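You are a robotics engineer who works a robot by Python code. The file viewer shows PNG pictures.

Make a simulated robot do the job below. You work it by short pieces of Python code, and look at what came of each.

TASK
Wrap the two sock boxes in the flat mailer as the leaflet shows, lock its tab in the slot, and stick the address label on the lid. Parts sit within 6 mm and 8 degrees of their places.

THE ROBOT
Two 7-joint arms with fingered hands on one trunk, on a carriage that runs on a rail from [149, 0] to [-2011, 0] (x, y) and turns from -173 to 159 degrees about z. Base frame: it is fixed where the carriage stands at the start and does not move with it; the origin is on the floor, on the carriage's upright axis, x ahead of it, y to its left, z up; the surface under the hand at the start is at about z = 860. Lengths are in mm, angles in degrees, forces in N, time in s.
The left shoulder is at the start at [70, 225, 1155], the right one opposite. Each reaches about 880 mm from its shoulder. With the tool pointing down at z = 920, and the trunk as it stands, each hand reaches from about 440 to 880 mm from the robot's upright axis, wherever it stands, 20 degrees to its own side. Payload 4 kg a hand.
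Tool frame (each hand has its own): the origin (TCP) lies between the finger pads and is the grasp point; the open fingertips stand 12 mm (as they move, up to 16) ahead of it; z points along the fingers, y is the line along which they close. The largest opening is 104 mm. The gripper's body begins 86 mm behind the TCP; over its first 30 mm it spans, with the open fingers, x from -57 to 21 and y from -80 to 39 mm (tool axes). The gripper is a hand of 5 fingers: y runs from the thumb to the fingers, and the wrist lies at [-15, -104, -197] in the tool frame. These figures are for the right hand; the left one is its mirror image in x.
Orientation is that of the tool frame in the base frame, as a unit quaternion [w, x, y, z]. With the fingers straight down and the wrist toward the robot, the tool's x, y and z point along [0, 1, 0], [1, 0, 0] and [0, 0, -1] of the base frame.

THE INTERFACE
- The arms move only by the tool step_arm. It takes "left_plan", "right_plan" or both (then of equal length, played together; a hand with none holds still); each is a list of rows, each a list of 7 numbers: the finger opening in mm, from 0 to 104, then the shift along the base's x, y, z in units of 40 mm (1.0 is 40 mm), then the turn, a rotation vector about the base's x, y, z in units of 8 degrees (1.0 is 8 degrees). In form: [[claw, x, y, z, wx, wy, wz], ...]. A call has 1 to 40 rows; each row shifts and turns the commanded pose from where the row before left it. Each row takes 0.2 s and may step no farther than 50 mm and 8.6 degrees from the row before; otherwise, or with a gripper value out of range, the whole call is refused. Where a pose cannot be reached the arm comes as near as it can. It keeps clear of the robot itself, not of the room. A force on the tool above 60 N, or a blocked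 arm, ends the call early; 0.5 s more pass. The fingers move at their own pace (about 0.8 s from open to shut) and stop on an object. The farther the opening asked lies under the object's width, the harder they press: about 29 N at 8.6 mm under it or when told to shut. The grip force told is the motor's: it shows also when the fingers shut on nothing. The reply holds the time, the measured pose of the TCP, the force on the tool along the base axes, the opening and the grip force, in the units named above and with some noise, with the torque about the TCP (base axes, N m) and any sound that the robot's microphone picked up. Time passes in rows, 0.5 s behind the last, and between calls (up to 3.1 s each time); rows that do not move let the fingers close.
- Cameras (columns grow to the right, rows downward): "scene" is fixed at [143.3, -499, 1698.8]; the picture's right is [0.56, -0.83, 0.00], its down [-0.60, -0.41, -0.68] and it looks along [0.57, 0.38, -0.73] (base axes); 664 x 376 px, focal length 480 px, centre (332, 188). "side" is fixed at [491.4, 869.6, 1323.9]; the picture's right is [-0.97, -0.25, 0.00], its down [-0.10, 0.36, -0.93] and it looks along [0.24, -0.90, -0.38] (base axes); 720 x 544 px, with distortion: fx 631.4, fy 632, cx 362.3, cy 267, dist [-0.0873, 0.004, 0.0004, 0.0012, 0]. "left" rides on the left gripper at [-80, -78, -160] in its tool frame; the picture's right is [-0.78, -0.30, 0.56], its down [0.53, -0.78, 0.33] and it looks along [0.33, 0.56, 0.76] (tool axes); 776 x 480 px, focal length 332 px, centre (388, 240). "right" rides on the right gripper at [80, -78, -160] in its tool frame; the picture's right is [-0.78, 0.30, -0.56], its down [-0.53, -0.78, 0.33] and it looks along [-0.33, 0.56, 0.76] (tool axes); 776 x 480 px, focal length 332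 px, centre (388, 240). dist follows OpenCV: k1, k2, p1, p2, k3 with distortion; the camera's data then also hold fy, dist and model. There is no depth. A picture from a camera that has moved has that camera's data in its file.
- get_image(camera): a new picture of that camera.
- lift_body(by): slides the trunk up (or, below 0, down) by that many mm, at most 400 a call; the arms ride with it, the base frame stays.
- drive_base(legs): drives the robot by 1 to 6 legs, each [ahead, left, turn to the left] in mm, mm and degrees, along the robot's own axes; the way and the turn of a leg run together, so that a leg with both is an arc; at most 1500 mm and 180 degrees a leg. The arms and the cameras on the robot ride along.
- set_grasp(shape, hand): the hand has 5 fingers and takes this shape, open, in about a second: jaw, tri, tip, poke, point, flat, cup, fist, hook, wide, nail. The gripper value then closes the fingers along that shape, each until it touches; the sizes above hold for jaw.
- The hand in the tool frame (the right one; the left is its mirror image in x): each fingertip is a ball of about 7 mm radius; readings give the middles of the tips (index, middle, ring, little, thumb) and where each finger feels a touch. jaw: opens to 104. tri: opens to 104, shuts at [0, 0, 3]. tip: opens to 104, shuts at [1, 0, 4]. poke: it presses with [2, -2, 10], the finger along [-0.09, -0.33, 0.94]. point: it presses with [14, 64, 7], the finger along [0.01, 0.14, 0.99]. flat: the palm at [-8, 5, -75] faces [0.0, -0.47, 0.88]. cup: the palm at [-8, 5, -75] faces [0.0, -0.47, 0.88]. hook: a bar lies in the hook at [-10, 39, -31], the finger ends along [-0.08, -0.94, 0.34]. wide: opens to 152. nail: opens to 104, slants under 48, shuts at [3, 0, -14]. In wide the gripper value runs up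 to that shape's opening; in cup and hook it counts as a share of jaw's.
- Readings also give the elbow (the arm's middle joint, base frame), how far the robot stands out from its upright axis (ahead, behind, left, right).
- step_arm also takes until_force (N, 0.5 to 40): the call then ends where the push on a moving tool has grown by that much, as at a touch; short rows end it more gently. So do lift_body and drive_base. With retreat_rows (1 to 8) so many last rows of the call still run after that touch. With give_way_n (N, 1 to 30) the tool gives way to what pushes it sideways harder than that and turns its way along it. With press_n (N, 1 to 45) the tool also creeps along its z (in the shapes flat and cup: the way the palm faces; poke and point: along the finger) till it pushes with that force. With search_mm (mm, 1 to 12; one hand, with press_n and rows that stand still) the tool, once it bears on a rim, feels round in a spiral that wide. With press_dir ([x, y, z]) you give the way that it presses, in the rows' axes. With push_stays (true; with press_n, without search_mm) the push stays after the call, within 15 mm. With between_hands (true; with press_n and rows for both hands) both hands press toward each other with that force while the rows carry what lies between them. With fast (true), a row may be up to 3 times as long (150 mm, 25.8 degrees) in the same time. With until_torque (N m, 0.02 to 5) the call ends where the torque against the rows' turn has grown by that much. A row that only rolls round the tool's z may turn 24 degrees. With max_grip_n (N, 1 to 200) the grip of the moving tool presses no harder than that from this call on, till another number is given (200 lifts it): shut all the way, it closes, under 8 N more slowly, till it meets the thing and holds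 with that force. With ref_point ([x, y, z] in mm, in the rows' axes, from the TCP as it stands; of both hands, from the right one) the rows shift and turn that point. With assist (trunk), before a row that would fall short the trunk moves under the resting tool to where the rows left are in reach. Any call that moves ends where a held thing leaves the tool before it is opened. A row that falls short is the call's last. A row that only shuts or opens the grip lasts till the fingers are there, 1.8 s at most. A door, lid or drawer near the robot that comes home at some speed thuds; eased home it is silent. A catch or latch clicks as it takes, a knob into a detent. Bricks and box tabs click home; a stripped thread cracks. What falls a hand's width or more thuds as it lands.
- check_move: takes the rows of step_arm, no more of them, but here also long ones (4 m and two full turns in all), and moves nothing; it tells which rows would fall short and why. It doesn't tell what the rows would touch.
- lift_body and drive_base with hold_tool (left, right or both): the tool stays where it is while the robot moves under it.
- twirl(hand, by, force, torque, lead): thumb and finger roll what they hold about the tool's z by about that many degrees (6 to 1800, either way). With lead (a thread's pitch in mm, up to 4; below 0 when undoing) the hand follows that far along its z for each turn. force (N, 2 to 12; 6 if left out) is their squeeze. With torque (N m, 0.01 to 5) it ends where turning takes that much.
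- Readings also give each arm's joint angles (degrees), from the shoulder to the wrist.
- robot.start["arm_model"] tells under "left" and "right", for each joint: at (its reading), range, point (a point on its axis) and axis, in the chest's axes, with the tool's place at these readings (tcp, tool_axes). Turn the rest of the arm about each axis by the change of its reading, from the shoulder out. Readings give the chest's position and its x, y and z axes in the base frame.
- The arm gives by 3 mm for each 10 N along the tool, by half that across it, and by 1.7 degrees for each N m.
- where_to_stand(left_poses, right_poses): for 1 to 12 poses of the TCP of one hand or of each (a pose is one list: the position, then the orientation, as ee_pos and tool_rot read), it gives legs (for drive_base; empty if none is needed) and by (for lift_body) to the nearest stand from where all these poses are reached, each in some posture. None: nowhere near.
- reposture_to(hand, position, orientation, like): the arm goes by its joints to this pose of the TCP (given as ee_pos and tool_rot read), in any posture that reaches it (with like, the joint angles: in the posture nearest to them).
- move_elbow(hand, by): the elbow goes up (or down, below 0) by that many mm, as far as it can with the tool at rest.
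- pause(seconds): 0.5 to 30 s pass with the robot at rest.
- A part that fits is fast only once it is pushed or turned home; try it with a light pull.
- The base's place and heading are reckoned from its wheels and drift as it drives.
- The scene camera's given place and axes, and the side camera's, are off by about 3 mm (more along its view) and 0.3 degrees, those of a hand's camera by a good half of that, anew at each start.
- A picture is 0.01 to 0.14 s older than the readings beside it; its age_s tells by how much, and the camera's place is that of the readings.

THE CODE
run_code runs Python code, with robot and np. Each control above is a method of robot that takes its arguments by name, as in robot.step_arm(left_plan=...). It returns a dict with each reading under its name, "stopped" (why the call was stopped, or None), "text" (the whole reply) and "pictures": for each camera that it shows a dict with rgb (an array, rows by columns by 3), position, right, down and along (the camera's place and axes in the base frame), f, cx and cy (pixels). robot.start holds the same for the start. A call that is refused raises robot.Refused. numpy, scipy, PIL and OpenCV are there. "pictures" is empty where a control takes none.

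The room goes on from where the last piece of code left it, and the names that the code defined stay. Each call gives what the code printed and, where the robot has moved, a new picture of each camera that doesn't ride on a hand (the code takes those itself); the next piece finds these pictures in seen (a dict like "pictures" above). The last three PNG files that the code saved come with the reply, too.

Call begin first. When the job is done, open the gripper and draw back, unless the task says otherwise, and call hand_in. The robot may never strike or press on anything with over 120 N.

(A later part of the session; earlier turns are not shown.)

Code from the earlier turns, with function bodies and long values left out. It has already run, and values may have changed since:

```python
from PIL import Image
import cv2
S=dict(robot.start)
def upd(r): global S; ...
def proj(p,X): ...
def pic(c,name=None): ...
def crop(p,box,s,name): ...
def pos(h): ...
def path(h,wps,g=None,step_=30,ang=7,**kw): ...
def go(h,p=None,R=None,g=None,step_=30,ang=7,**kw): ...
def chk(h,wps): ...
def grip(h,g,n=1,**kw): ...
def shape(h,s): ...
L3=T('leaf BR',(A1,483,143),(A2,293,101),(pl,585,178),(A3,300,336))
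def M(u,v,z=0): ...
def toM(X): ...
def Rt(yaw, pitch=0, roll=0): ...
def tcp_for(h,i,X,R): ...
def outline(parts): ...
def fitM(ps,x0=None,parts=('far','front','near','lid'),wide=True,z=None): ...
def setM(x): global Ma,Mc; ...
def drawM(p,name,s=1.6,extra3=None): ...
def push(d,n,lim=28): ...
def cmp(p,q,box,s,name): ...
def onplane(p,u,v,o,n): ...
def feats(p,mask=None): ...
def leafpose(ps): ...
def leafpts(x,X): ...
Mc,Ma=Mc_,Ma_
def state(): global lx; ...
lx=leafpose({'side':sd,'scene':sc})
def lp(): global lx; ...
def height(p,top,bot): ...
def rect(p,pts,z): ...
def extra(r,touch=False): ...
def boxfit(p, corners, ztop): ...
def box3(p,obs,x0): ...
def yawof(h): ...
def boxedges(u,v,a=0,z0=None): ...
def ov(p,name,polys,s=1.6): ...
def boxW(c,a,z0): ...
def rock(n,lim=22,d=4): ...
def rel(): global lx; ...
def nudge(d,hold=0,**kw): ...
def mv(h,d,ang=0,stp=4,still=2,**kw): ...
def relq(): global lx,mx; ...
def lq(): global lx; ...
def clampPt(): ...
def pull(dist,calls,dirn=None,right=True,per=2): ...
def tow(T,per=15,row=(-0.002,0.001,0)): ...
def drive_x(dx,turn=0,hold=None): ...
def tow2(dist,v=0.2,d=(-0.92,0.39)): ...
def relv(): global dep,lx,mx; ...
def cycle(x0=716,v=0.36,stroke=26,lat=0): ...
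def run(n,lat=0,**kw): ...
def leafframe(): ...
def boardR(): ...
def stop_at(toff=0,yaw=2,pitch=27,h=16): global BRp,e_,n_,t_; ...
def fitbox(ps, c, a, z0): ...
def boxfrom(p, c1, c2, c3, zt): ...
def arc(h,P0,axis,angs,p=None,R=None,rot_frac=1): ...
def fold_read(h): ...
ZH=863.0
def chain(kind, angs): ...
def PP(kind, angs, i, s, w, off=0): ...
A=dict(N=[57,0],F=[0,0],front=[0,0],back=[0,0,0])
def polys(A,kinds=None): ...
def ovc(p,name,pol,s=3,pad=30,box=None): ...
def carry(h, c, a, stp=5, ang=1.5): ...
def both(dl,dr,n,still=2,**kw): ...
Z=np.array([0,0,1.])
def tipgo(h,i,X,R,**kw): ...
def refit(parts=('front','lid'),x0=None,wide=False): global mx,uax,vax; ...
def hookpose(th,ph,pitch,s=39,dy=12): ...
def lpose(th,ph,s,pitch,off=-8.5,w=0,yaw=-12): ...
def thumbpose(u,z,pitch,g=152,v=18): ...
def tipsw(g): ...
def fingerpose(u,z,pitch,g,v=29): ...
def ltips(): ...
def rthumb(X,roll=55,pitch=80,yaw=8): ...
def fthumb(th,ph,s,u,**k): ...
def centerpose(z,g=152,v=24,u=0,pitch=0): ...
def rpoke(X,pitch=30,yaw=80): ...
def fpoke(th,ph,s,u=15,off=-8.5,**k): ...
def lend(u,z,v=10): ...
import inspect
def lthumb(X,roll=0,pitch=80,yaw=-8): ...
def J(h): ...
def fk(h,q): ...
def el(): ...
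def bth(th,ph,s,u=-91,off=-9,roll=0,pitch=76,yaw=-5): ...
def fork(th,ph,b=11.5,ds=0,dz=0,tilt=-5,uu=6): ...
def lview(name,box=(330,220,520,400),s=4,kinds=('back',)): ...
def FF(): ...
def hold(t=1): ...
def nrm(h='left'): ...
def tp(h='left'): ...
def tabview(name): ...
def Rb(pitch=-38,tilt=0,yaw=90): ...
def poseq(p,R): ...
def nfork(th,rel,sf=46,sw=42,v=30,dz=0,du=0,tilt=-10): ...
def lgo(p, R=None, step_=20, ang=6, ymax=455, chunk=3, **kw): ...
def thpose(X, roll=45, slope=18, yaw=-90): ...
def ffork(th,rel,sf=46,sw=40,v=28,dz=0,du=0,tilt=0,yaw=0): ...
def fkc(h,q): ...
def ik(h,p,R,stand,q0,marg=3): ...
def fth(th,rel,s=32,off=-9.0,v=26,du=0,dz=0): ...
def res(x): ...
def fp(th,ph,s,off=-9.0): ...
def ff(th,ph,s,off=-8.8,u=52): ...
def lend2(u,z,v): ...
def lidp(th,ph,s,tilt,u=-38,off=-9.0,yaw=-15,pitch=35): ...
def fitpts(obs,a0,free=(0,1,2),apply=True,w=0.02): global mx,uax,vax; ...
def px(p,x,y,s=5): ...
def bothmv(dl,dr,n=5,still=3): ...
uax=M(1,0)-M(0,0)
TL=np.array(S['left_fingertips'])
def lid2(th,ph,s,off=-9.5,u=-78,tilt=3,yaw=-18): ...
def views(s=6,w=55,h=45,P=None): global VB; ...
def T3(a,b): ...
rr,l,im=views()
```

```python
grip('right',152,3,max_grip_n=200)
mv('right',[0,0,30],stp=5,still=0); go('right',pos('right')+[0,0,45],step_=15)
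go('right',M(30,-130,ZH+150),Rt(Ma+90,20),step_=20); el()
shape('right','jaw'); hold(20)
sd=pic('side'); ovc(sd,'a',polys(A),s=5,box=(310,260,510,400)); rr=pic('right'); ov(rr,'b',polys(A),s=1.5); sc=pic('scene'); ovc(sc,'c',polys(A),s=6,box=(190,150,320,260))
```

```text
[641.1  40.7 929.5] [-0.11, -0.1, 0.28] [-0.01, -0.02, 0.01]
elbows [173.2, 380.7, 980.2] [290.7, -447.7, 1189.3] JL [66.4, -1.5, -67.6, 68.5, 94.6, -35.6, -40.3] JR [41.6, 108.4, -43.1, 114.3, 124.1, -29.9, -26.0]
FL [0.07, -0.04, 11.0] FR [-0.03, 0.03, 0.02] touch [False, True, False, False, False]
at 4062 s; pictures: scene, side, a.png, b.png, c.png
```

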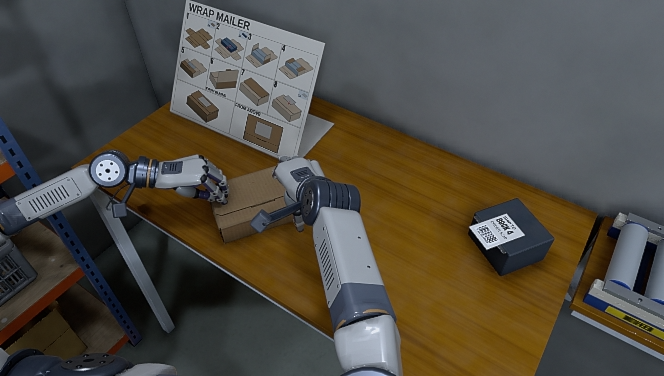

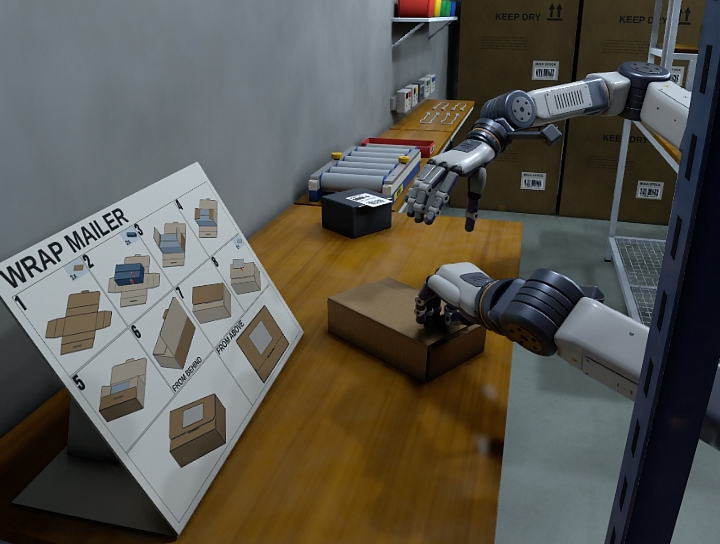

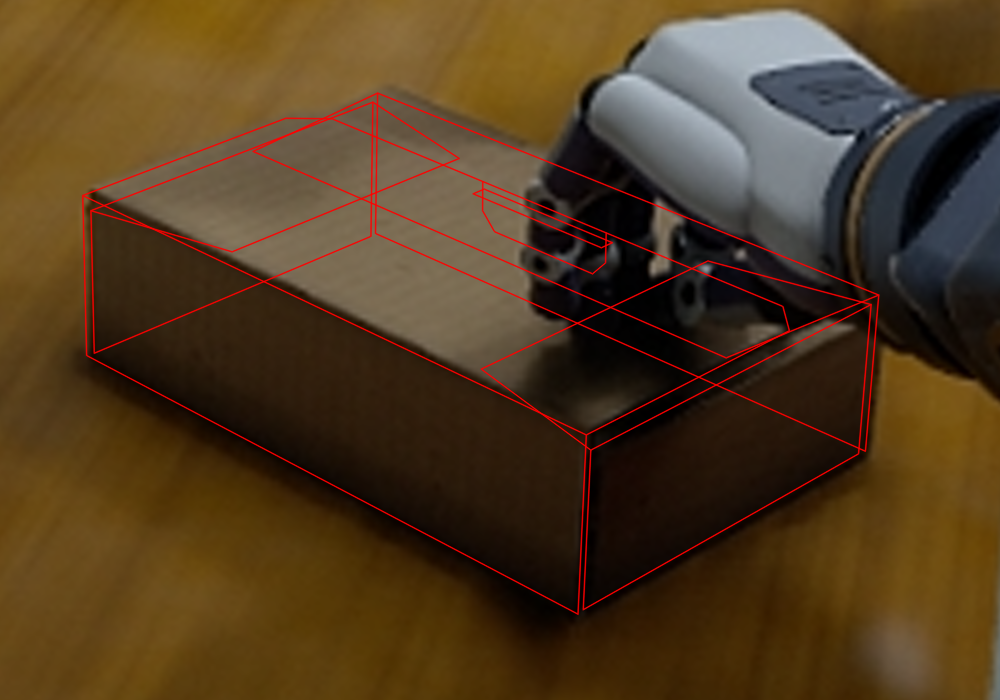

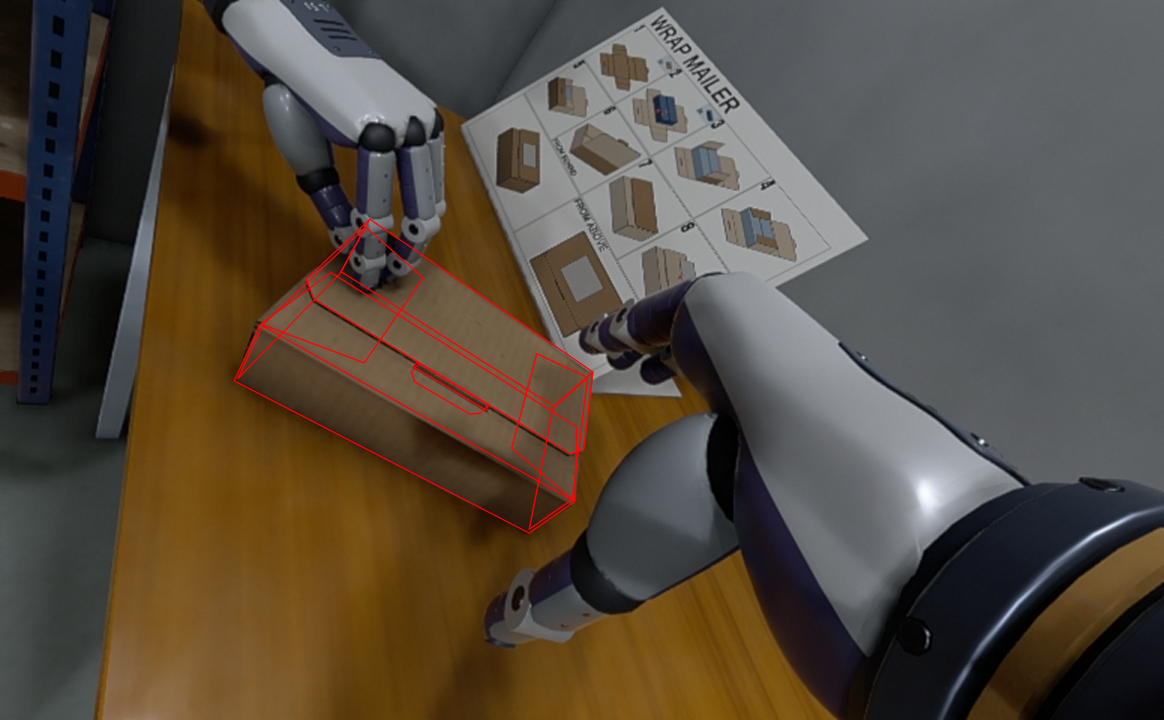

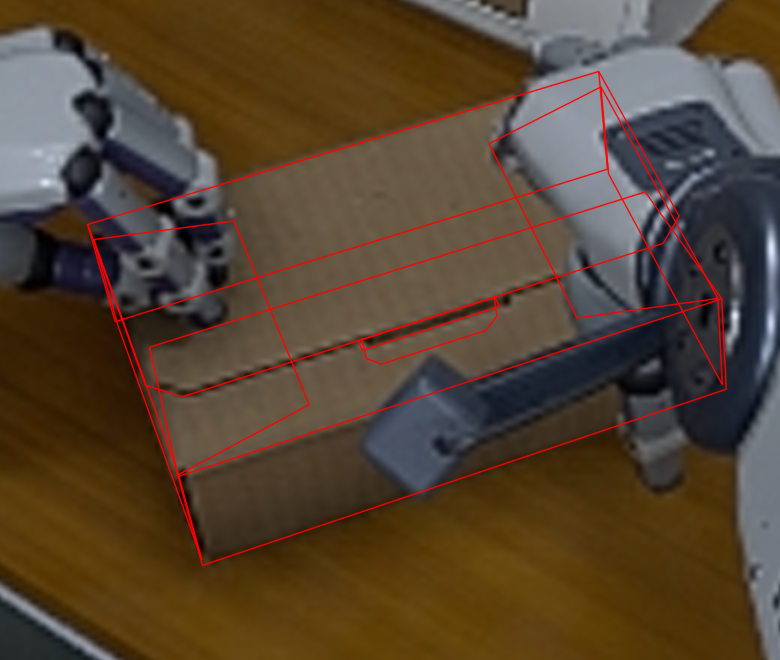

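```python
mv('left',10*Z,stp=1,still=2); mv('left',12*Z,stp=3,still=2); lgo(pos('left')+30*Z-30*uax,step_=12)
ims=[]
for t in (1,30,30):
    hold(t); rr,l,im=views(s=5,w=60,h=30,P=M(0,-32,ZH+56)); ims.append(im)
Image.fromarray(np.vstack(ims)).save('a.png'); ov(l,'b',polys(A,['back','front','N']),s=1.5)
print(lq())
```

```text
[579.8  87.7 930.1] [0.19, 0.03, 0.95] [-0.04, 0.02, -0.02]
[581.5  87.6 941.7] [0.07, -0.07, 0.08] [0.0, -0.01, 0.07]
elbows [164.4, 414.9, 1003.5] [290.7, -447.0, 1190.9] JL [70.9, 4.3, -68.2, 77.7, 92.8, -37.1, -30.3] JR [41.6, 108.4, -42.9, 114.3, 124.1, -30.2, -25.7]
FL [0.05, 0.12, -0.17] FR [0.05, -0.11, 0.38] touch [False, True, False, False, False]
FL [0.02, 0.0, 0.03] FR [0.01, 0.02, 0.01] touch [False, True, False, False, False]
FL [0.02, 0.03, -0.03] FR [0.04, -0.02, -0.05] touch [False, True, False, False, False]
[-1.9 -9.3  0.   0.   0.   8.7]
at 4134 s; pictures: scene, side, a.png, b.png
```

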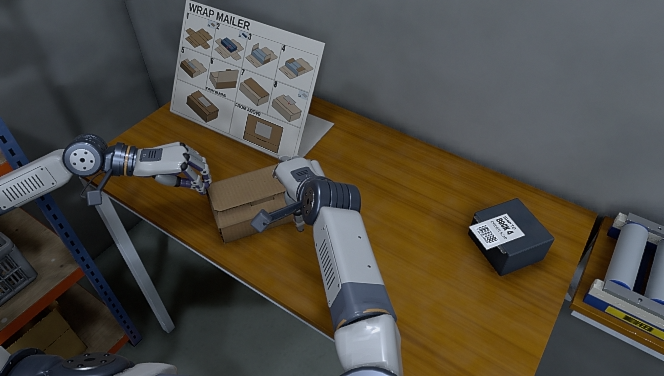

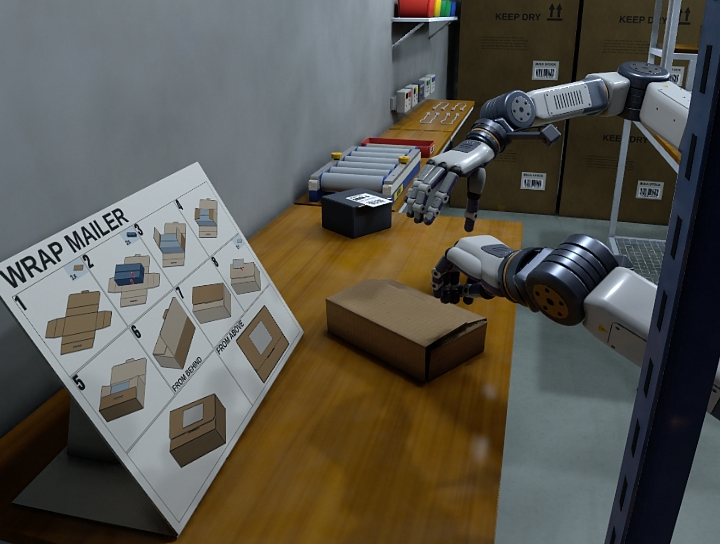

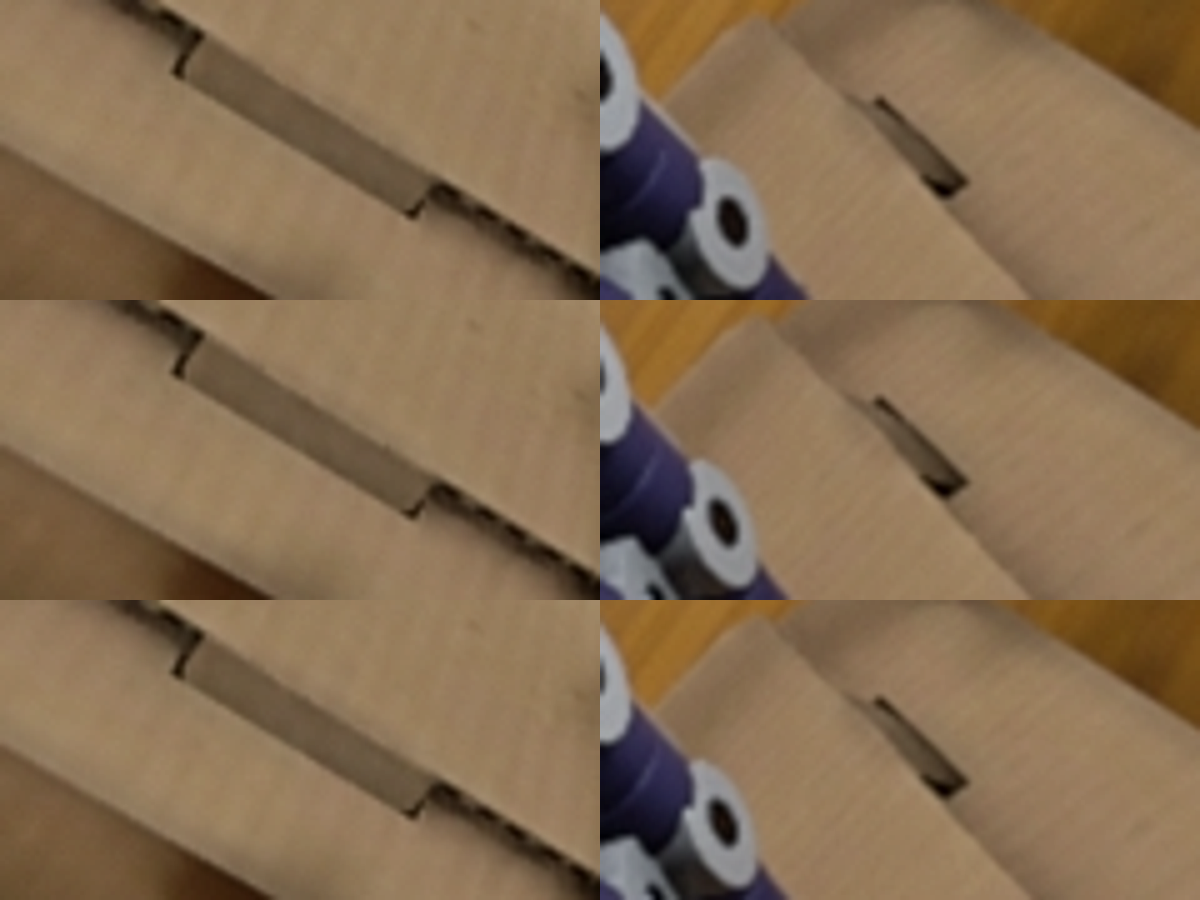

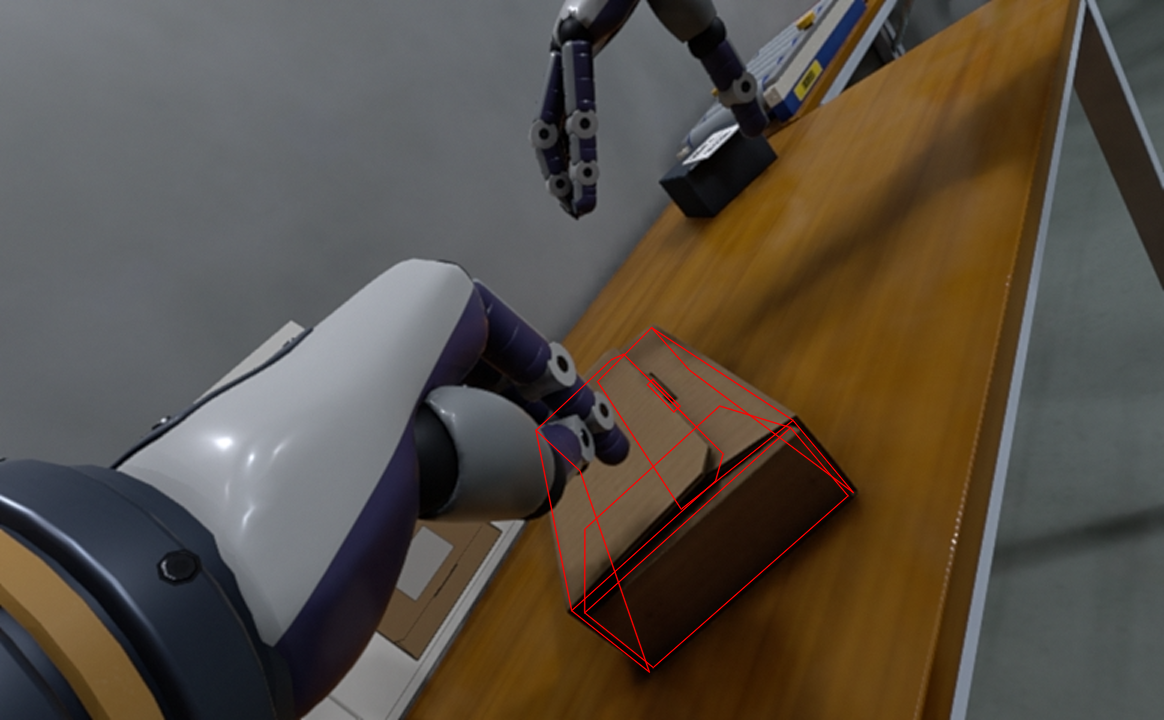

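```python
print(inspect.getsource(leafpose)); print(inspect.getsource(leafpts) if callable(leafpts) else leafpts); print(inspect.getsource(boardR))
print(leafpts(lx) if callable(leafpts) else '', leafpts(np.zeros(6)) if callable(leafpts) else '')
```

```text
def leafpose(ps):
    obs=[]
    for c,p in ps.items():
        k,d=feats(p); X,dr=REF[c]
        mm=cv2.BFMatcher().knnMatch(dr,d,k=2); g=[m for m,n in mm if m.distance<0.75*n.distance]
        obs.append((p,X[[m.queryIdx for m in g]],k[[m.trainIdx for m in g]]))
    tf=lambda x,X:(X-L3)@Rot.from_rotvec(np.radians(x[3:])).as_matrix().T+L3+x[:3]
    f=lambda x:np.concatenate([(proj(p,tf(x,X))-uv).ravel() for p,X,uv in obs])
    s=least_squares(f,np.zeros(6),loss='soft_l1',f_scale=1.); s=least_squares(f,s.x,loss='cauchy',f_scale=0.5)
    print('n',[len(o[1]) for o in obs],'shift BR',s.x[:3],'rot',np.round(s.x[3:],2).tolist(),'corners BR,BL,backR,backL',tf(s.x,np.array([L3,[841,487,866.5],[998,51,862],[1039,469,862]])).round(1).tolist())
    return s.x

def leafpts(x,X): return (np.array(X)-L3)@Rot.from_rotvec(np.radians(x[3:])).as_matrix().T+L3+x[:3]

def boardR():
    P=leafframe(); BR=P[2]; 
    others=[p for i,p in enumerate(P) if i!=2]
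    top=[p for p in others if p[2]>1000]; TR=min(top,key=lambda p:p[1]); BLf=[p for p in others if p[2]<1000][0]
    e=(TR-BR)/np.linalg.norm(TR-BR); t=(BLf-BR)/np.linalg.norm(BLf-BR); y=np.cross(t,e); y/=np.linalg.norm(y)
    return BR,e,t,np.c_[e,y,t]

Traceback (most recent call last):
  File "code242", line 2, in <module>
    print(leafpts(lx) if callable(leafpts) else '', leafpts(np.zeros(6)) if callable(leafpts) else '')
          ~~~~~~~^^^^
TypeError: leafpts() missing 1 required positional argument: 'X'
at 4134 s; pictures: none, as the robot has not moved
```

```python
lx=leafpose({'side':pic('side'),'scene':pic('scene')}); print(L3); BR,e,t,RB=boardR(); print(BR,e,t)
C0=np.array([L3,[841,487,866.5],[998,51,862],[1039,469,862]]); print(np.round(leafpts(lx,C0)))
P=BR+300*t+20*e; print(P)
Rl=Rt(0,48)
for st in [(60,15,1110),(100,10,1110),(140,10,1110),(140,0,1110)]:
    print(st,[ik('left',P+[d,0,0]-Rl@TL[0],Rl,st,np.array(J('left'))) for d in (-40,40)])
```

```text
n [464, 255] shift BR [-1.9 -9.3  0. ] rot [0.01, 0.03, 8.66] corners BR,BL,backR,backL [[797.8, 59.7, 866.5], [775.7, 479.1, 866.6], [996.5, 71.7, 861.9], [974.2, 491.1, 862.0]]
[799.7  69.  866.5]
[797.8  59.7 866.5] [0.5 0.  0.9] [-0.  1.  0.]
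[[798.  60. 866.]
 [776. 479. 867.]
 [997.  72. 862.]
 [974. 491. 862.]]
[794.6 359.9 883.9]
(60, 15, 1110) [(np.float64(0.0), array([ 30.,  10.,  -8.,  84.,  29., -29., -14.]), array([234., 339., 831.])), (np.float64(0.0), array([ 45.,   9., -16.,  61.,  35., -19., -16.]), array([299., 346., 885.]))]
(100, 10, 1110) [(np.float64(0.0), array([ 20.,  12.,   2.,  98.,  30., -35., -16.]), array([247., 328., 804.])), (np.float64(0.0), array([ 33.,  13.,  -6.,  79.,  30., -27., -14.]), array([310., 341., 842.]))]
(140, 10, 1110) [(np.float64(0.0), array([ 14.,  16.,   2., 106.,  29., -35., -10.]), array([248., 343., 797.])), (np.float64(0.0), array([ 26.,  13.,  -2.,  89.,  29., -31., -14.]), array([319., 335., 821.]))]
(140, 0, 1110) [(np.float64(0.0), array([  4.,  20.,  15., 113.,  31., -36.,  -8.]), array([249., 347., 794.])), (np.float64(0.0), array([ 18.,  16.,  12.,  98.,  32., -34., -17.]), array([327., 324., 806.]))]
at 4136 s; pictures: none, as the robot has not moved
```

```python
extra(upd(robot.lift_body(by=70))); drive_x(0,-22); drive_x(104,0); el(); print(pos('left'),pos('right'),S['chest position'])
grip('left',30,2); grip('left',0,3); TL=np.array(S['left_fingertips'])
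Rl=Rt(2,38); nB=np.cross(t,e); nB=-nB if nB[0]>0 else nB; print(nB)
P=BR+285*t+22*e+9*nB
W=[(np.array([690,200,1030.]),Rt(-25,36)),(P-Rl@TL[0]+[-45,0,40],Rl),(P-Rl@TL[0]+[-22,0,0],Rl)]
chk('left',W+[(P-Rl@TL[0]+[45,0,0],Rl)])
lgo(W,step_=22,chunk=3)
l=pic('left','a')
```

```text
None [-32.9, -3.2, 12.1] [303.4, 310.3, 1076.3] [97.8, -534.5, 1257.6]
None [70.2, 0.1, 12.4] [405.0, 312.3, 1072.4] [204.4, -533.3, 1259.9]
elbows [405.0, 312.3, 1072.4] [204.4, -533.3, 1259.9] JL [71.3, 4.4, -68.7, 77.5, 93.4, -36.8, -30.5] JR [41.4, 108.4, -42.8, 114.2, 124.2, -30.1, -25.8]
[ 654.4 -121.5 1042.6] [ 628.4 -317.4 1082.4] [69.0, -0.3, 1177.8]
[-0.9 -0.   0.5]
every row is in reach
left fingertips at the last pose, as now bent (base frame): [[833.0, 345.0, 890.0], [836.0, 362.0, 892.0], [833.0, 378.0, 893.0], [826.0, 394.0, 905.0], [833.0, 353.0, 894.0]]
  elbow 471.6 -> [297.3, 438.7, 997.2]
  elbow 458.8 -> [270.5, 399.8, 941.3]
elbows [248.8, 362.9, 907.4] [202.9, -537.0, 1258.6] JL [30.6, 17.0, -17.6, 82.3, 15.9, -32.4, 8.2] JR [41.4, 108.4, -42.8, 114.2, 124.2, -30.2, -25.8]
at 4160 s; pictures: scene, side, a.png
```

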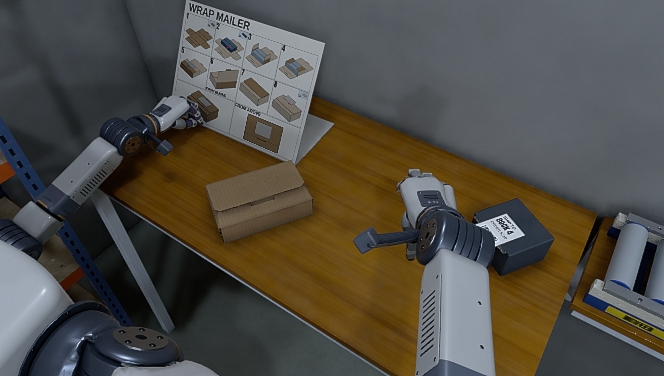

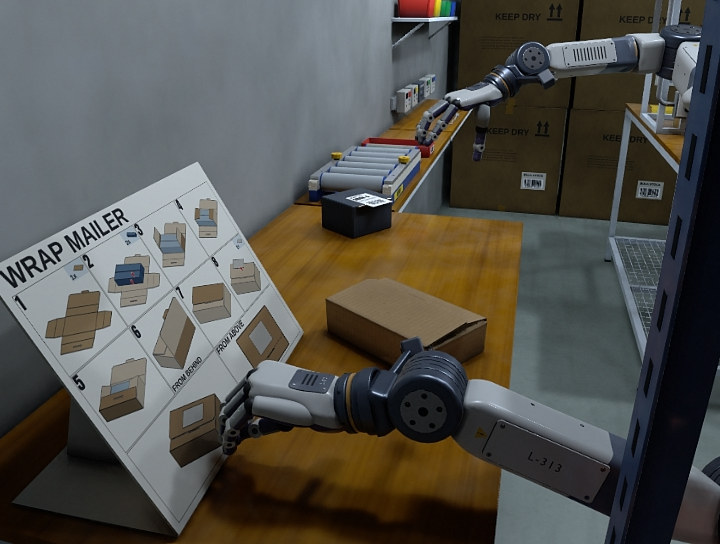

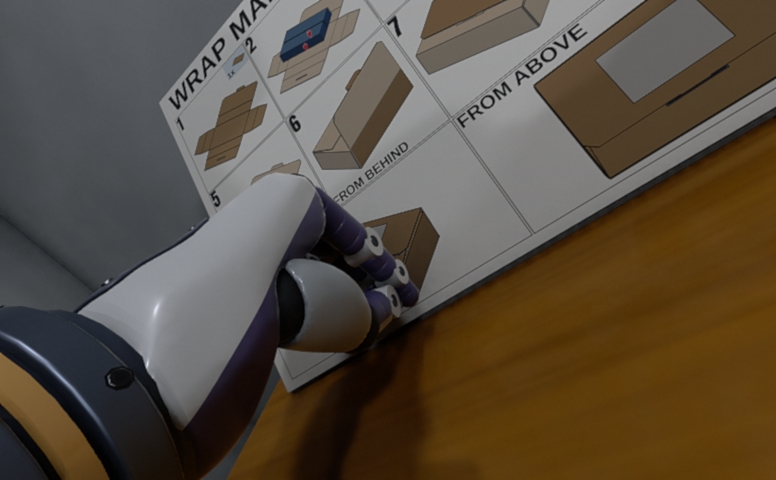

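```python
mv('left',[38,0,0],stp=3,still=3,until_force=8); print(lq(), np.round(leafpts(lx,C0)).tolist())
mv('left',[14,0,0],stp=3,still=3,until_force=8); print(lq(), np.round(leafpts(lx,C0)).tolist()); el()
```

```text
[800.6 350.9 894.3] [-1.49, -0.03, 1.08] [0.03, -0.03, 0.0]
[ 3.9 -7.6 -0.   0.   0.1  6.8] [[804.0, 61.0, 866.0], [795.0, 481.0, 867.0], [1003.0, 67.0, 862.0], [994.0, 487.0, 862.0]]
[816.2 350.2 894.3] [-0.74, 0.15, 0.31] [-0.02, -0.03, 0.0]
[10.8 -6.6 -0.   0.   0.   5.3] [[810.0, 62.0, 866.0], [813.0, 482.0, 867.0], [1010.0, 63.0, 862.0], [1012.0, 483.0, 862.0]]
elbows [296.5, 355.9, 934.0] [202.9, -537.0, 1258.6] JL [39.6, 13.8, -20.3, 67.9, 17.8, -27.3, 5.9] JR [41.4, 108.4, -42.8, 114.2, 124.2, -30.2, -25.8]
at 4170 s; pictures: scene, side
```

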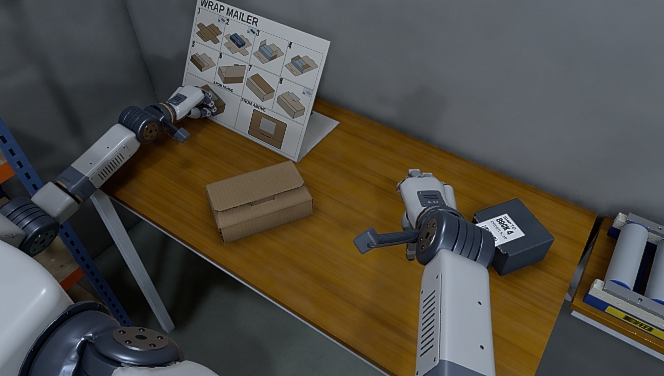

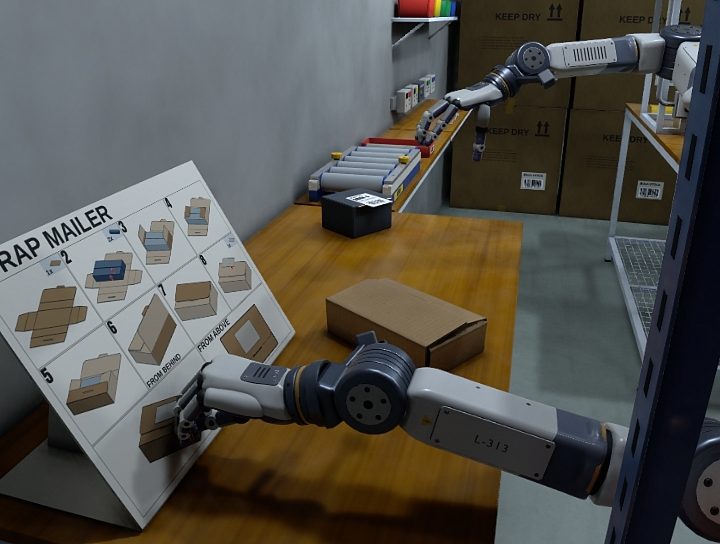

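```python
mv('left',[-18,0,0],stp=5,still=0); lgo(pos('left')+[0,70,0],step_=12)
mv('left',[38,0,0],stp=3,still=3,until_force=8); print(lq(), np.round(leafpts(lx,C0)).tolist()); el()
```

```text
[797.2 351.7 892.4] [-0.74, 0.15, 0.31] [-0.01, 0.0, 0.0]
elbows [273.8, 408.0, 952.0] [202.9, -537.0, 1258.6] JL [40.4, 24.0, -24.1, 66.8, 32.7, -23.7, 0.8] JR [41.4, 108.4, -42.8, 114.2, 124.2, -30.2, -25.8]
[833.6 420.5 893.3] [-0.86, 0.26, 1.2] [0.01, -0.01, 0.03]
[13.9 -4.2 -0.   0.  -0.   2.9] [[814.0, 65.0, 866.0], [834.0, 484.0, 866.0], [1013.0, 57.0, 862.0], [1032.0, 476.0, 862.0]]
elbows [309.9, 395.8, 979.8] [202.9, -537.0, 1258.6] JL [48.3, 21.2, -29.3, 54.0, 39.1, -18.7, -4.2] JR [41.4, 108.4, -42.8, 114.2, 124.2, -30.2, -25.8]
at 4180 s; pictures: scene, side
```

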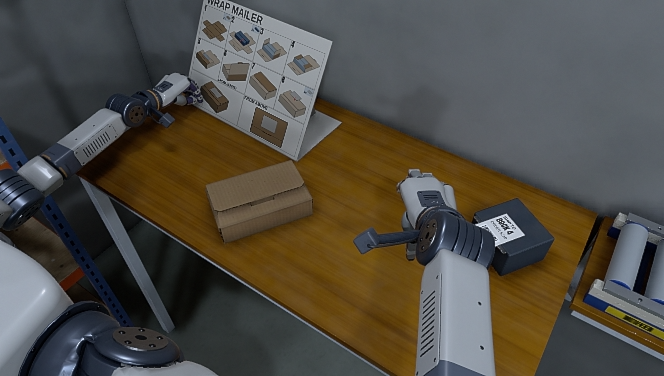

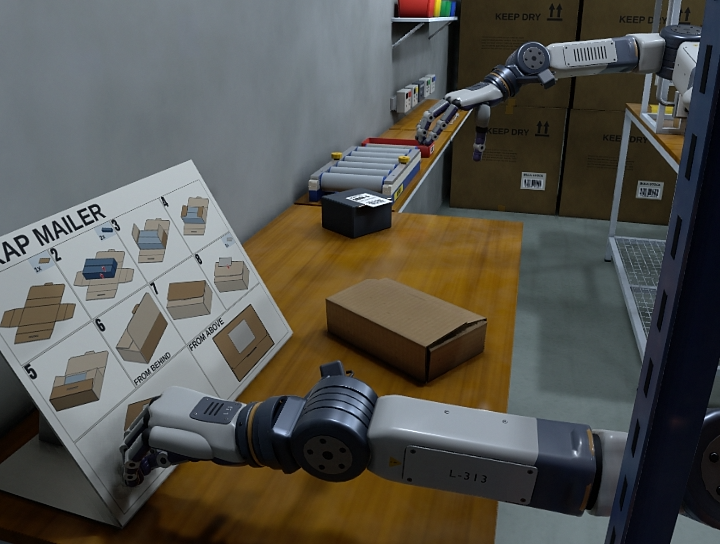

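```python
mv('left',[-20,-8,4],stp=6,still=0)
lgo([(np.array([760,300,930.]),None),(np.array([735,215,965.]),Rt(0,38))],step_=20)
l=pic('left','a'); BR,e,t,RB=boardR()
s=4; us=np.arange(0,230*s)/s; vs=np.arange(0,130*s)/s
Pg=BR+(230-us)[None,:,None]*t+(130-vs)[:,None,None]*e
uv=proj(l,Pg.reshape(-1,3)).reshape(len(vs),len(us),2).astype(np.float32)
Image.fromarray(cv2.remap(l['rgb'],uv[...,0]-.5,uv[...,1]-.5,cv2.INTER_CUBIC)).save('b.png')
rr=pic('right','c')
```

```text
[815.6 415.2 896.7] [-0.86, 0.26, 1.2] [0.02, 0.01, 0.02]
elbows [272.0, 341.6, 909.0] [206.2, -535.6, 1259.1] JL [33.4, 12.9, -30.6, 99.4, -1.0, -51.4, 27.9] JR [41.4, 108.4, -42.9, 114.2, 124.2, -30.1, -25.9]
at 4190 s; pictures: scene, side, a.png, b.png, c.png
```

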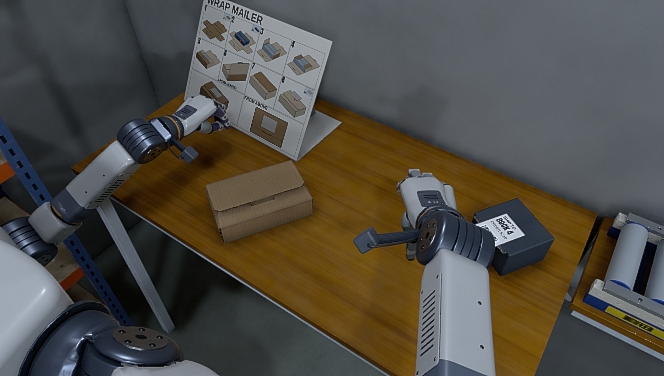

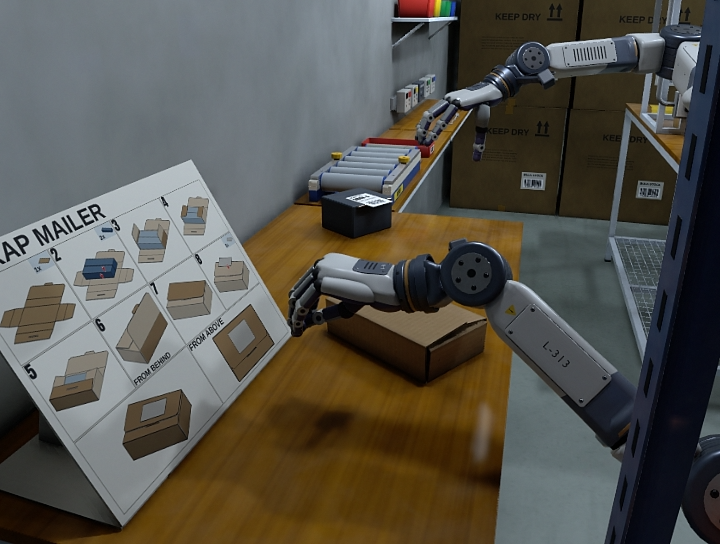

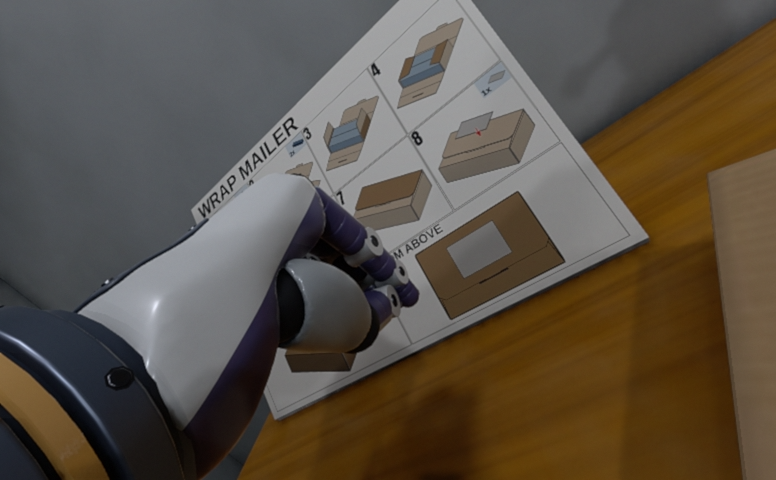

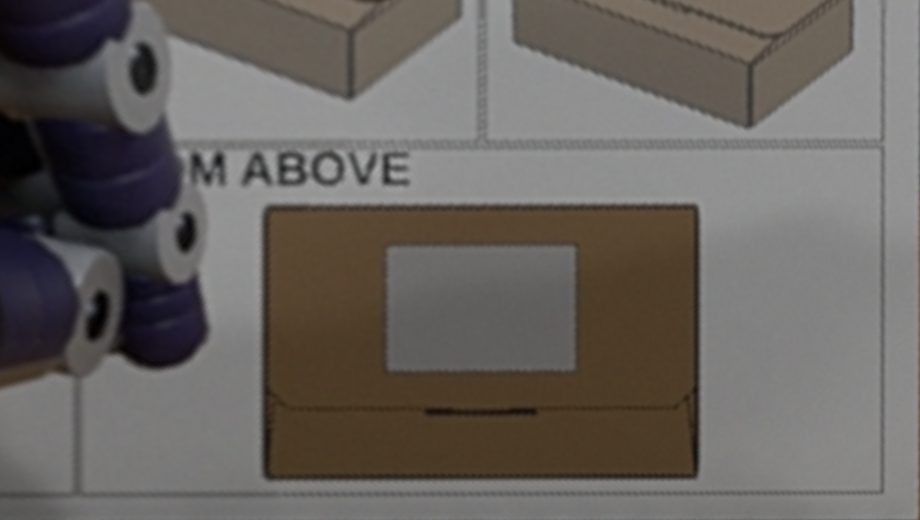

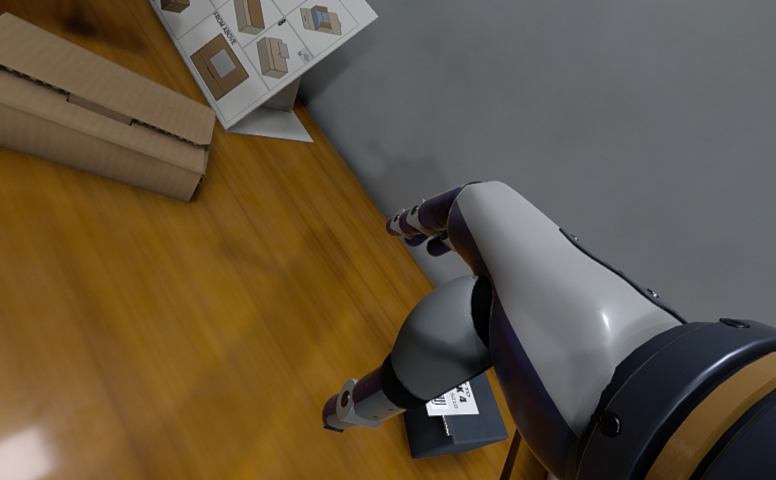

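```python
W=[(np.array([640,-400,1060.]),Rt(15,25)),(np.array([720,-440,1030.]),Rt(-20,30))]
chk('right',W); path('right',W,step_=25); el()
rr1=pic('right','a'); crop(rr1,(380,230,620,440),4,'b')
```

```text
every row is in reach
right fingertips at the last pose, as now bent (base frame): [[768.0, -452.0, 1057.0], [764.0, -469.0, 1057.0], [757.0, -483.0, 1061.0], [741.0, -495.0, 1076.0], [671.0, -423.0, 1001.0]]
elbows [268.3, 343.8, 908.0] [251.0, -539.2, 1187.1] JL [33.5, 13.2, -31.0, 99.4, -0.9, -51.3, 28.4] JR [66.1, 94.5, -72.7, 113.2, 23.2, -51.8, 80.4]
at 4196 s; pictures: scene, side, a.png, b.png
```

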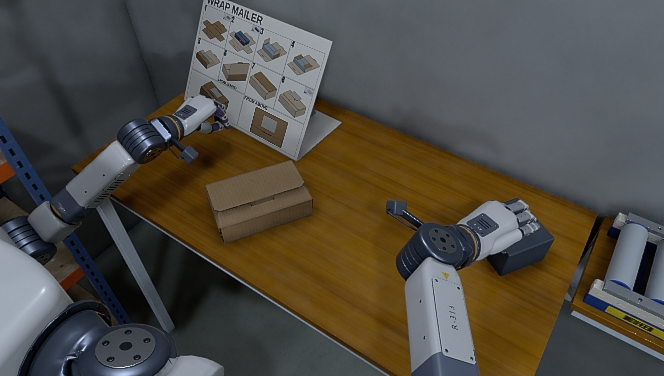

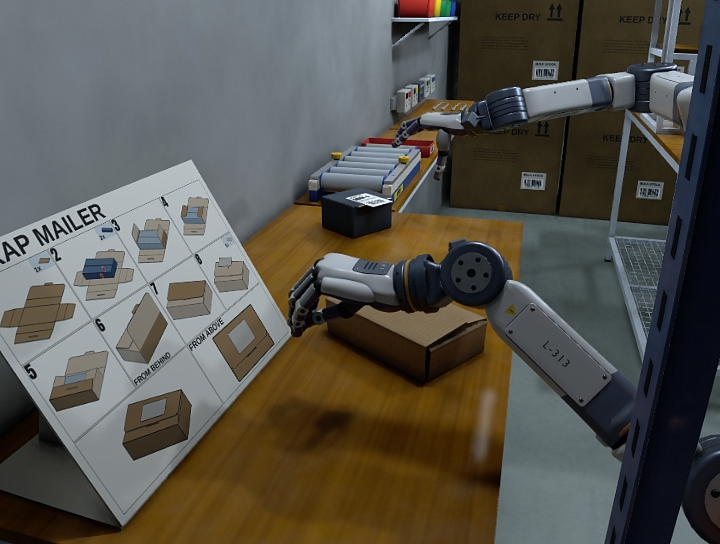

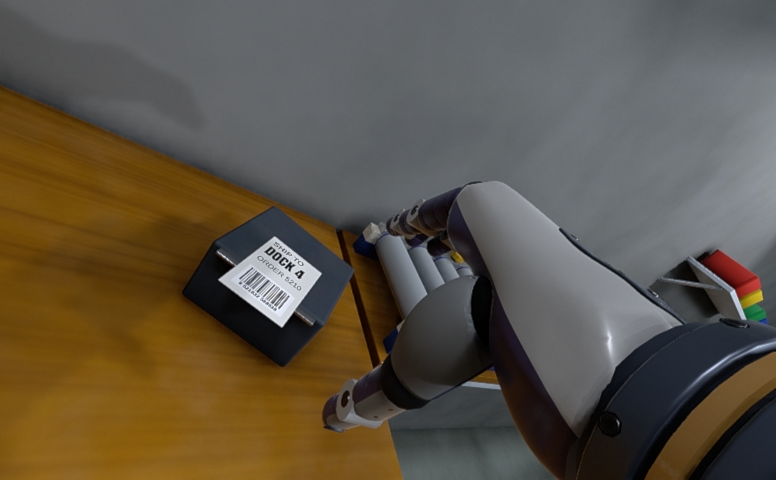

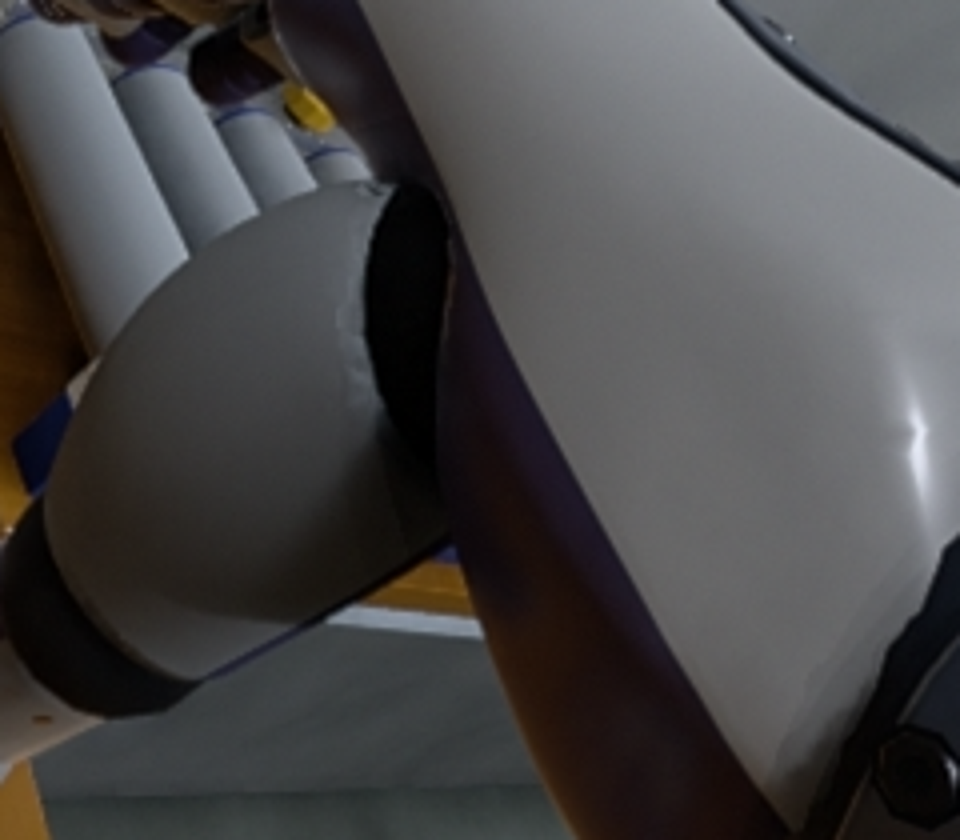

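```python
crop(rr1,(170,195,370,375),5,'a')
W=[(np.array([715,-560,985.]),Rt(10,48))]
chk('right',W); path('right',[(np.array([690,-520,1030.]),Rt(0,40))]+W,step_=25); el()
rr2=pic('right','b'); c=proj(rr2,[[815,-430,931]])[0]; print(c); b2=(int(c[0]-100),int(c[1]-80),int(c[0]+100),int(c[1]+100)); crop(rr2,b2,5,'c'); print(b2)
```

```text
every row is in reach
right fingertips at the last pose, as now bent (base frame): [[752.0, -546.0, 1027.0], [757.0, -562.0, 1028.0], [757.0, -579.0, 1030.0], [745.0, -597.0, 1042.0], [675.0, -566.0, 942.0]]
elbows [271.9, 343.9, 910.0] [193.0, -535.7, 1093.8] JL [33.6, 13.2, -31.0, 99.4, -0.9, -51.4, 28.4] JR [136.2, 110.1, -140.7, 79.5, -4.6, 20.7, 78.8]
[211.  226.6]
(111, 146, 311, 326)
at 4200 s; pictures: scene, side, a.png, b.png, c.png
```

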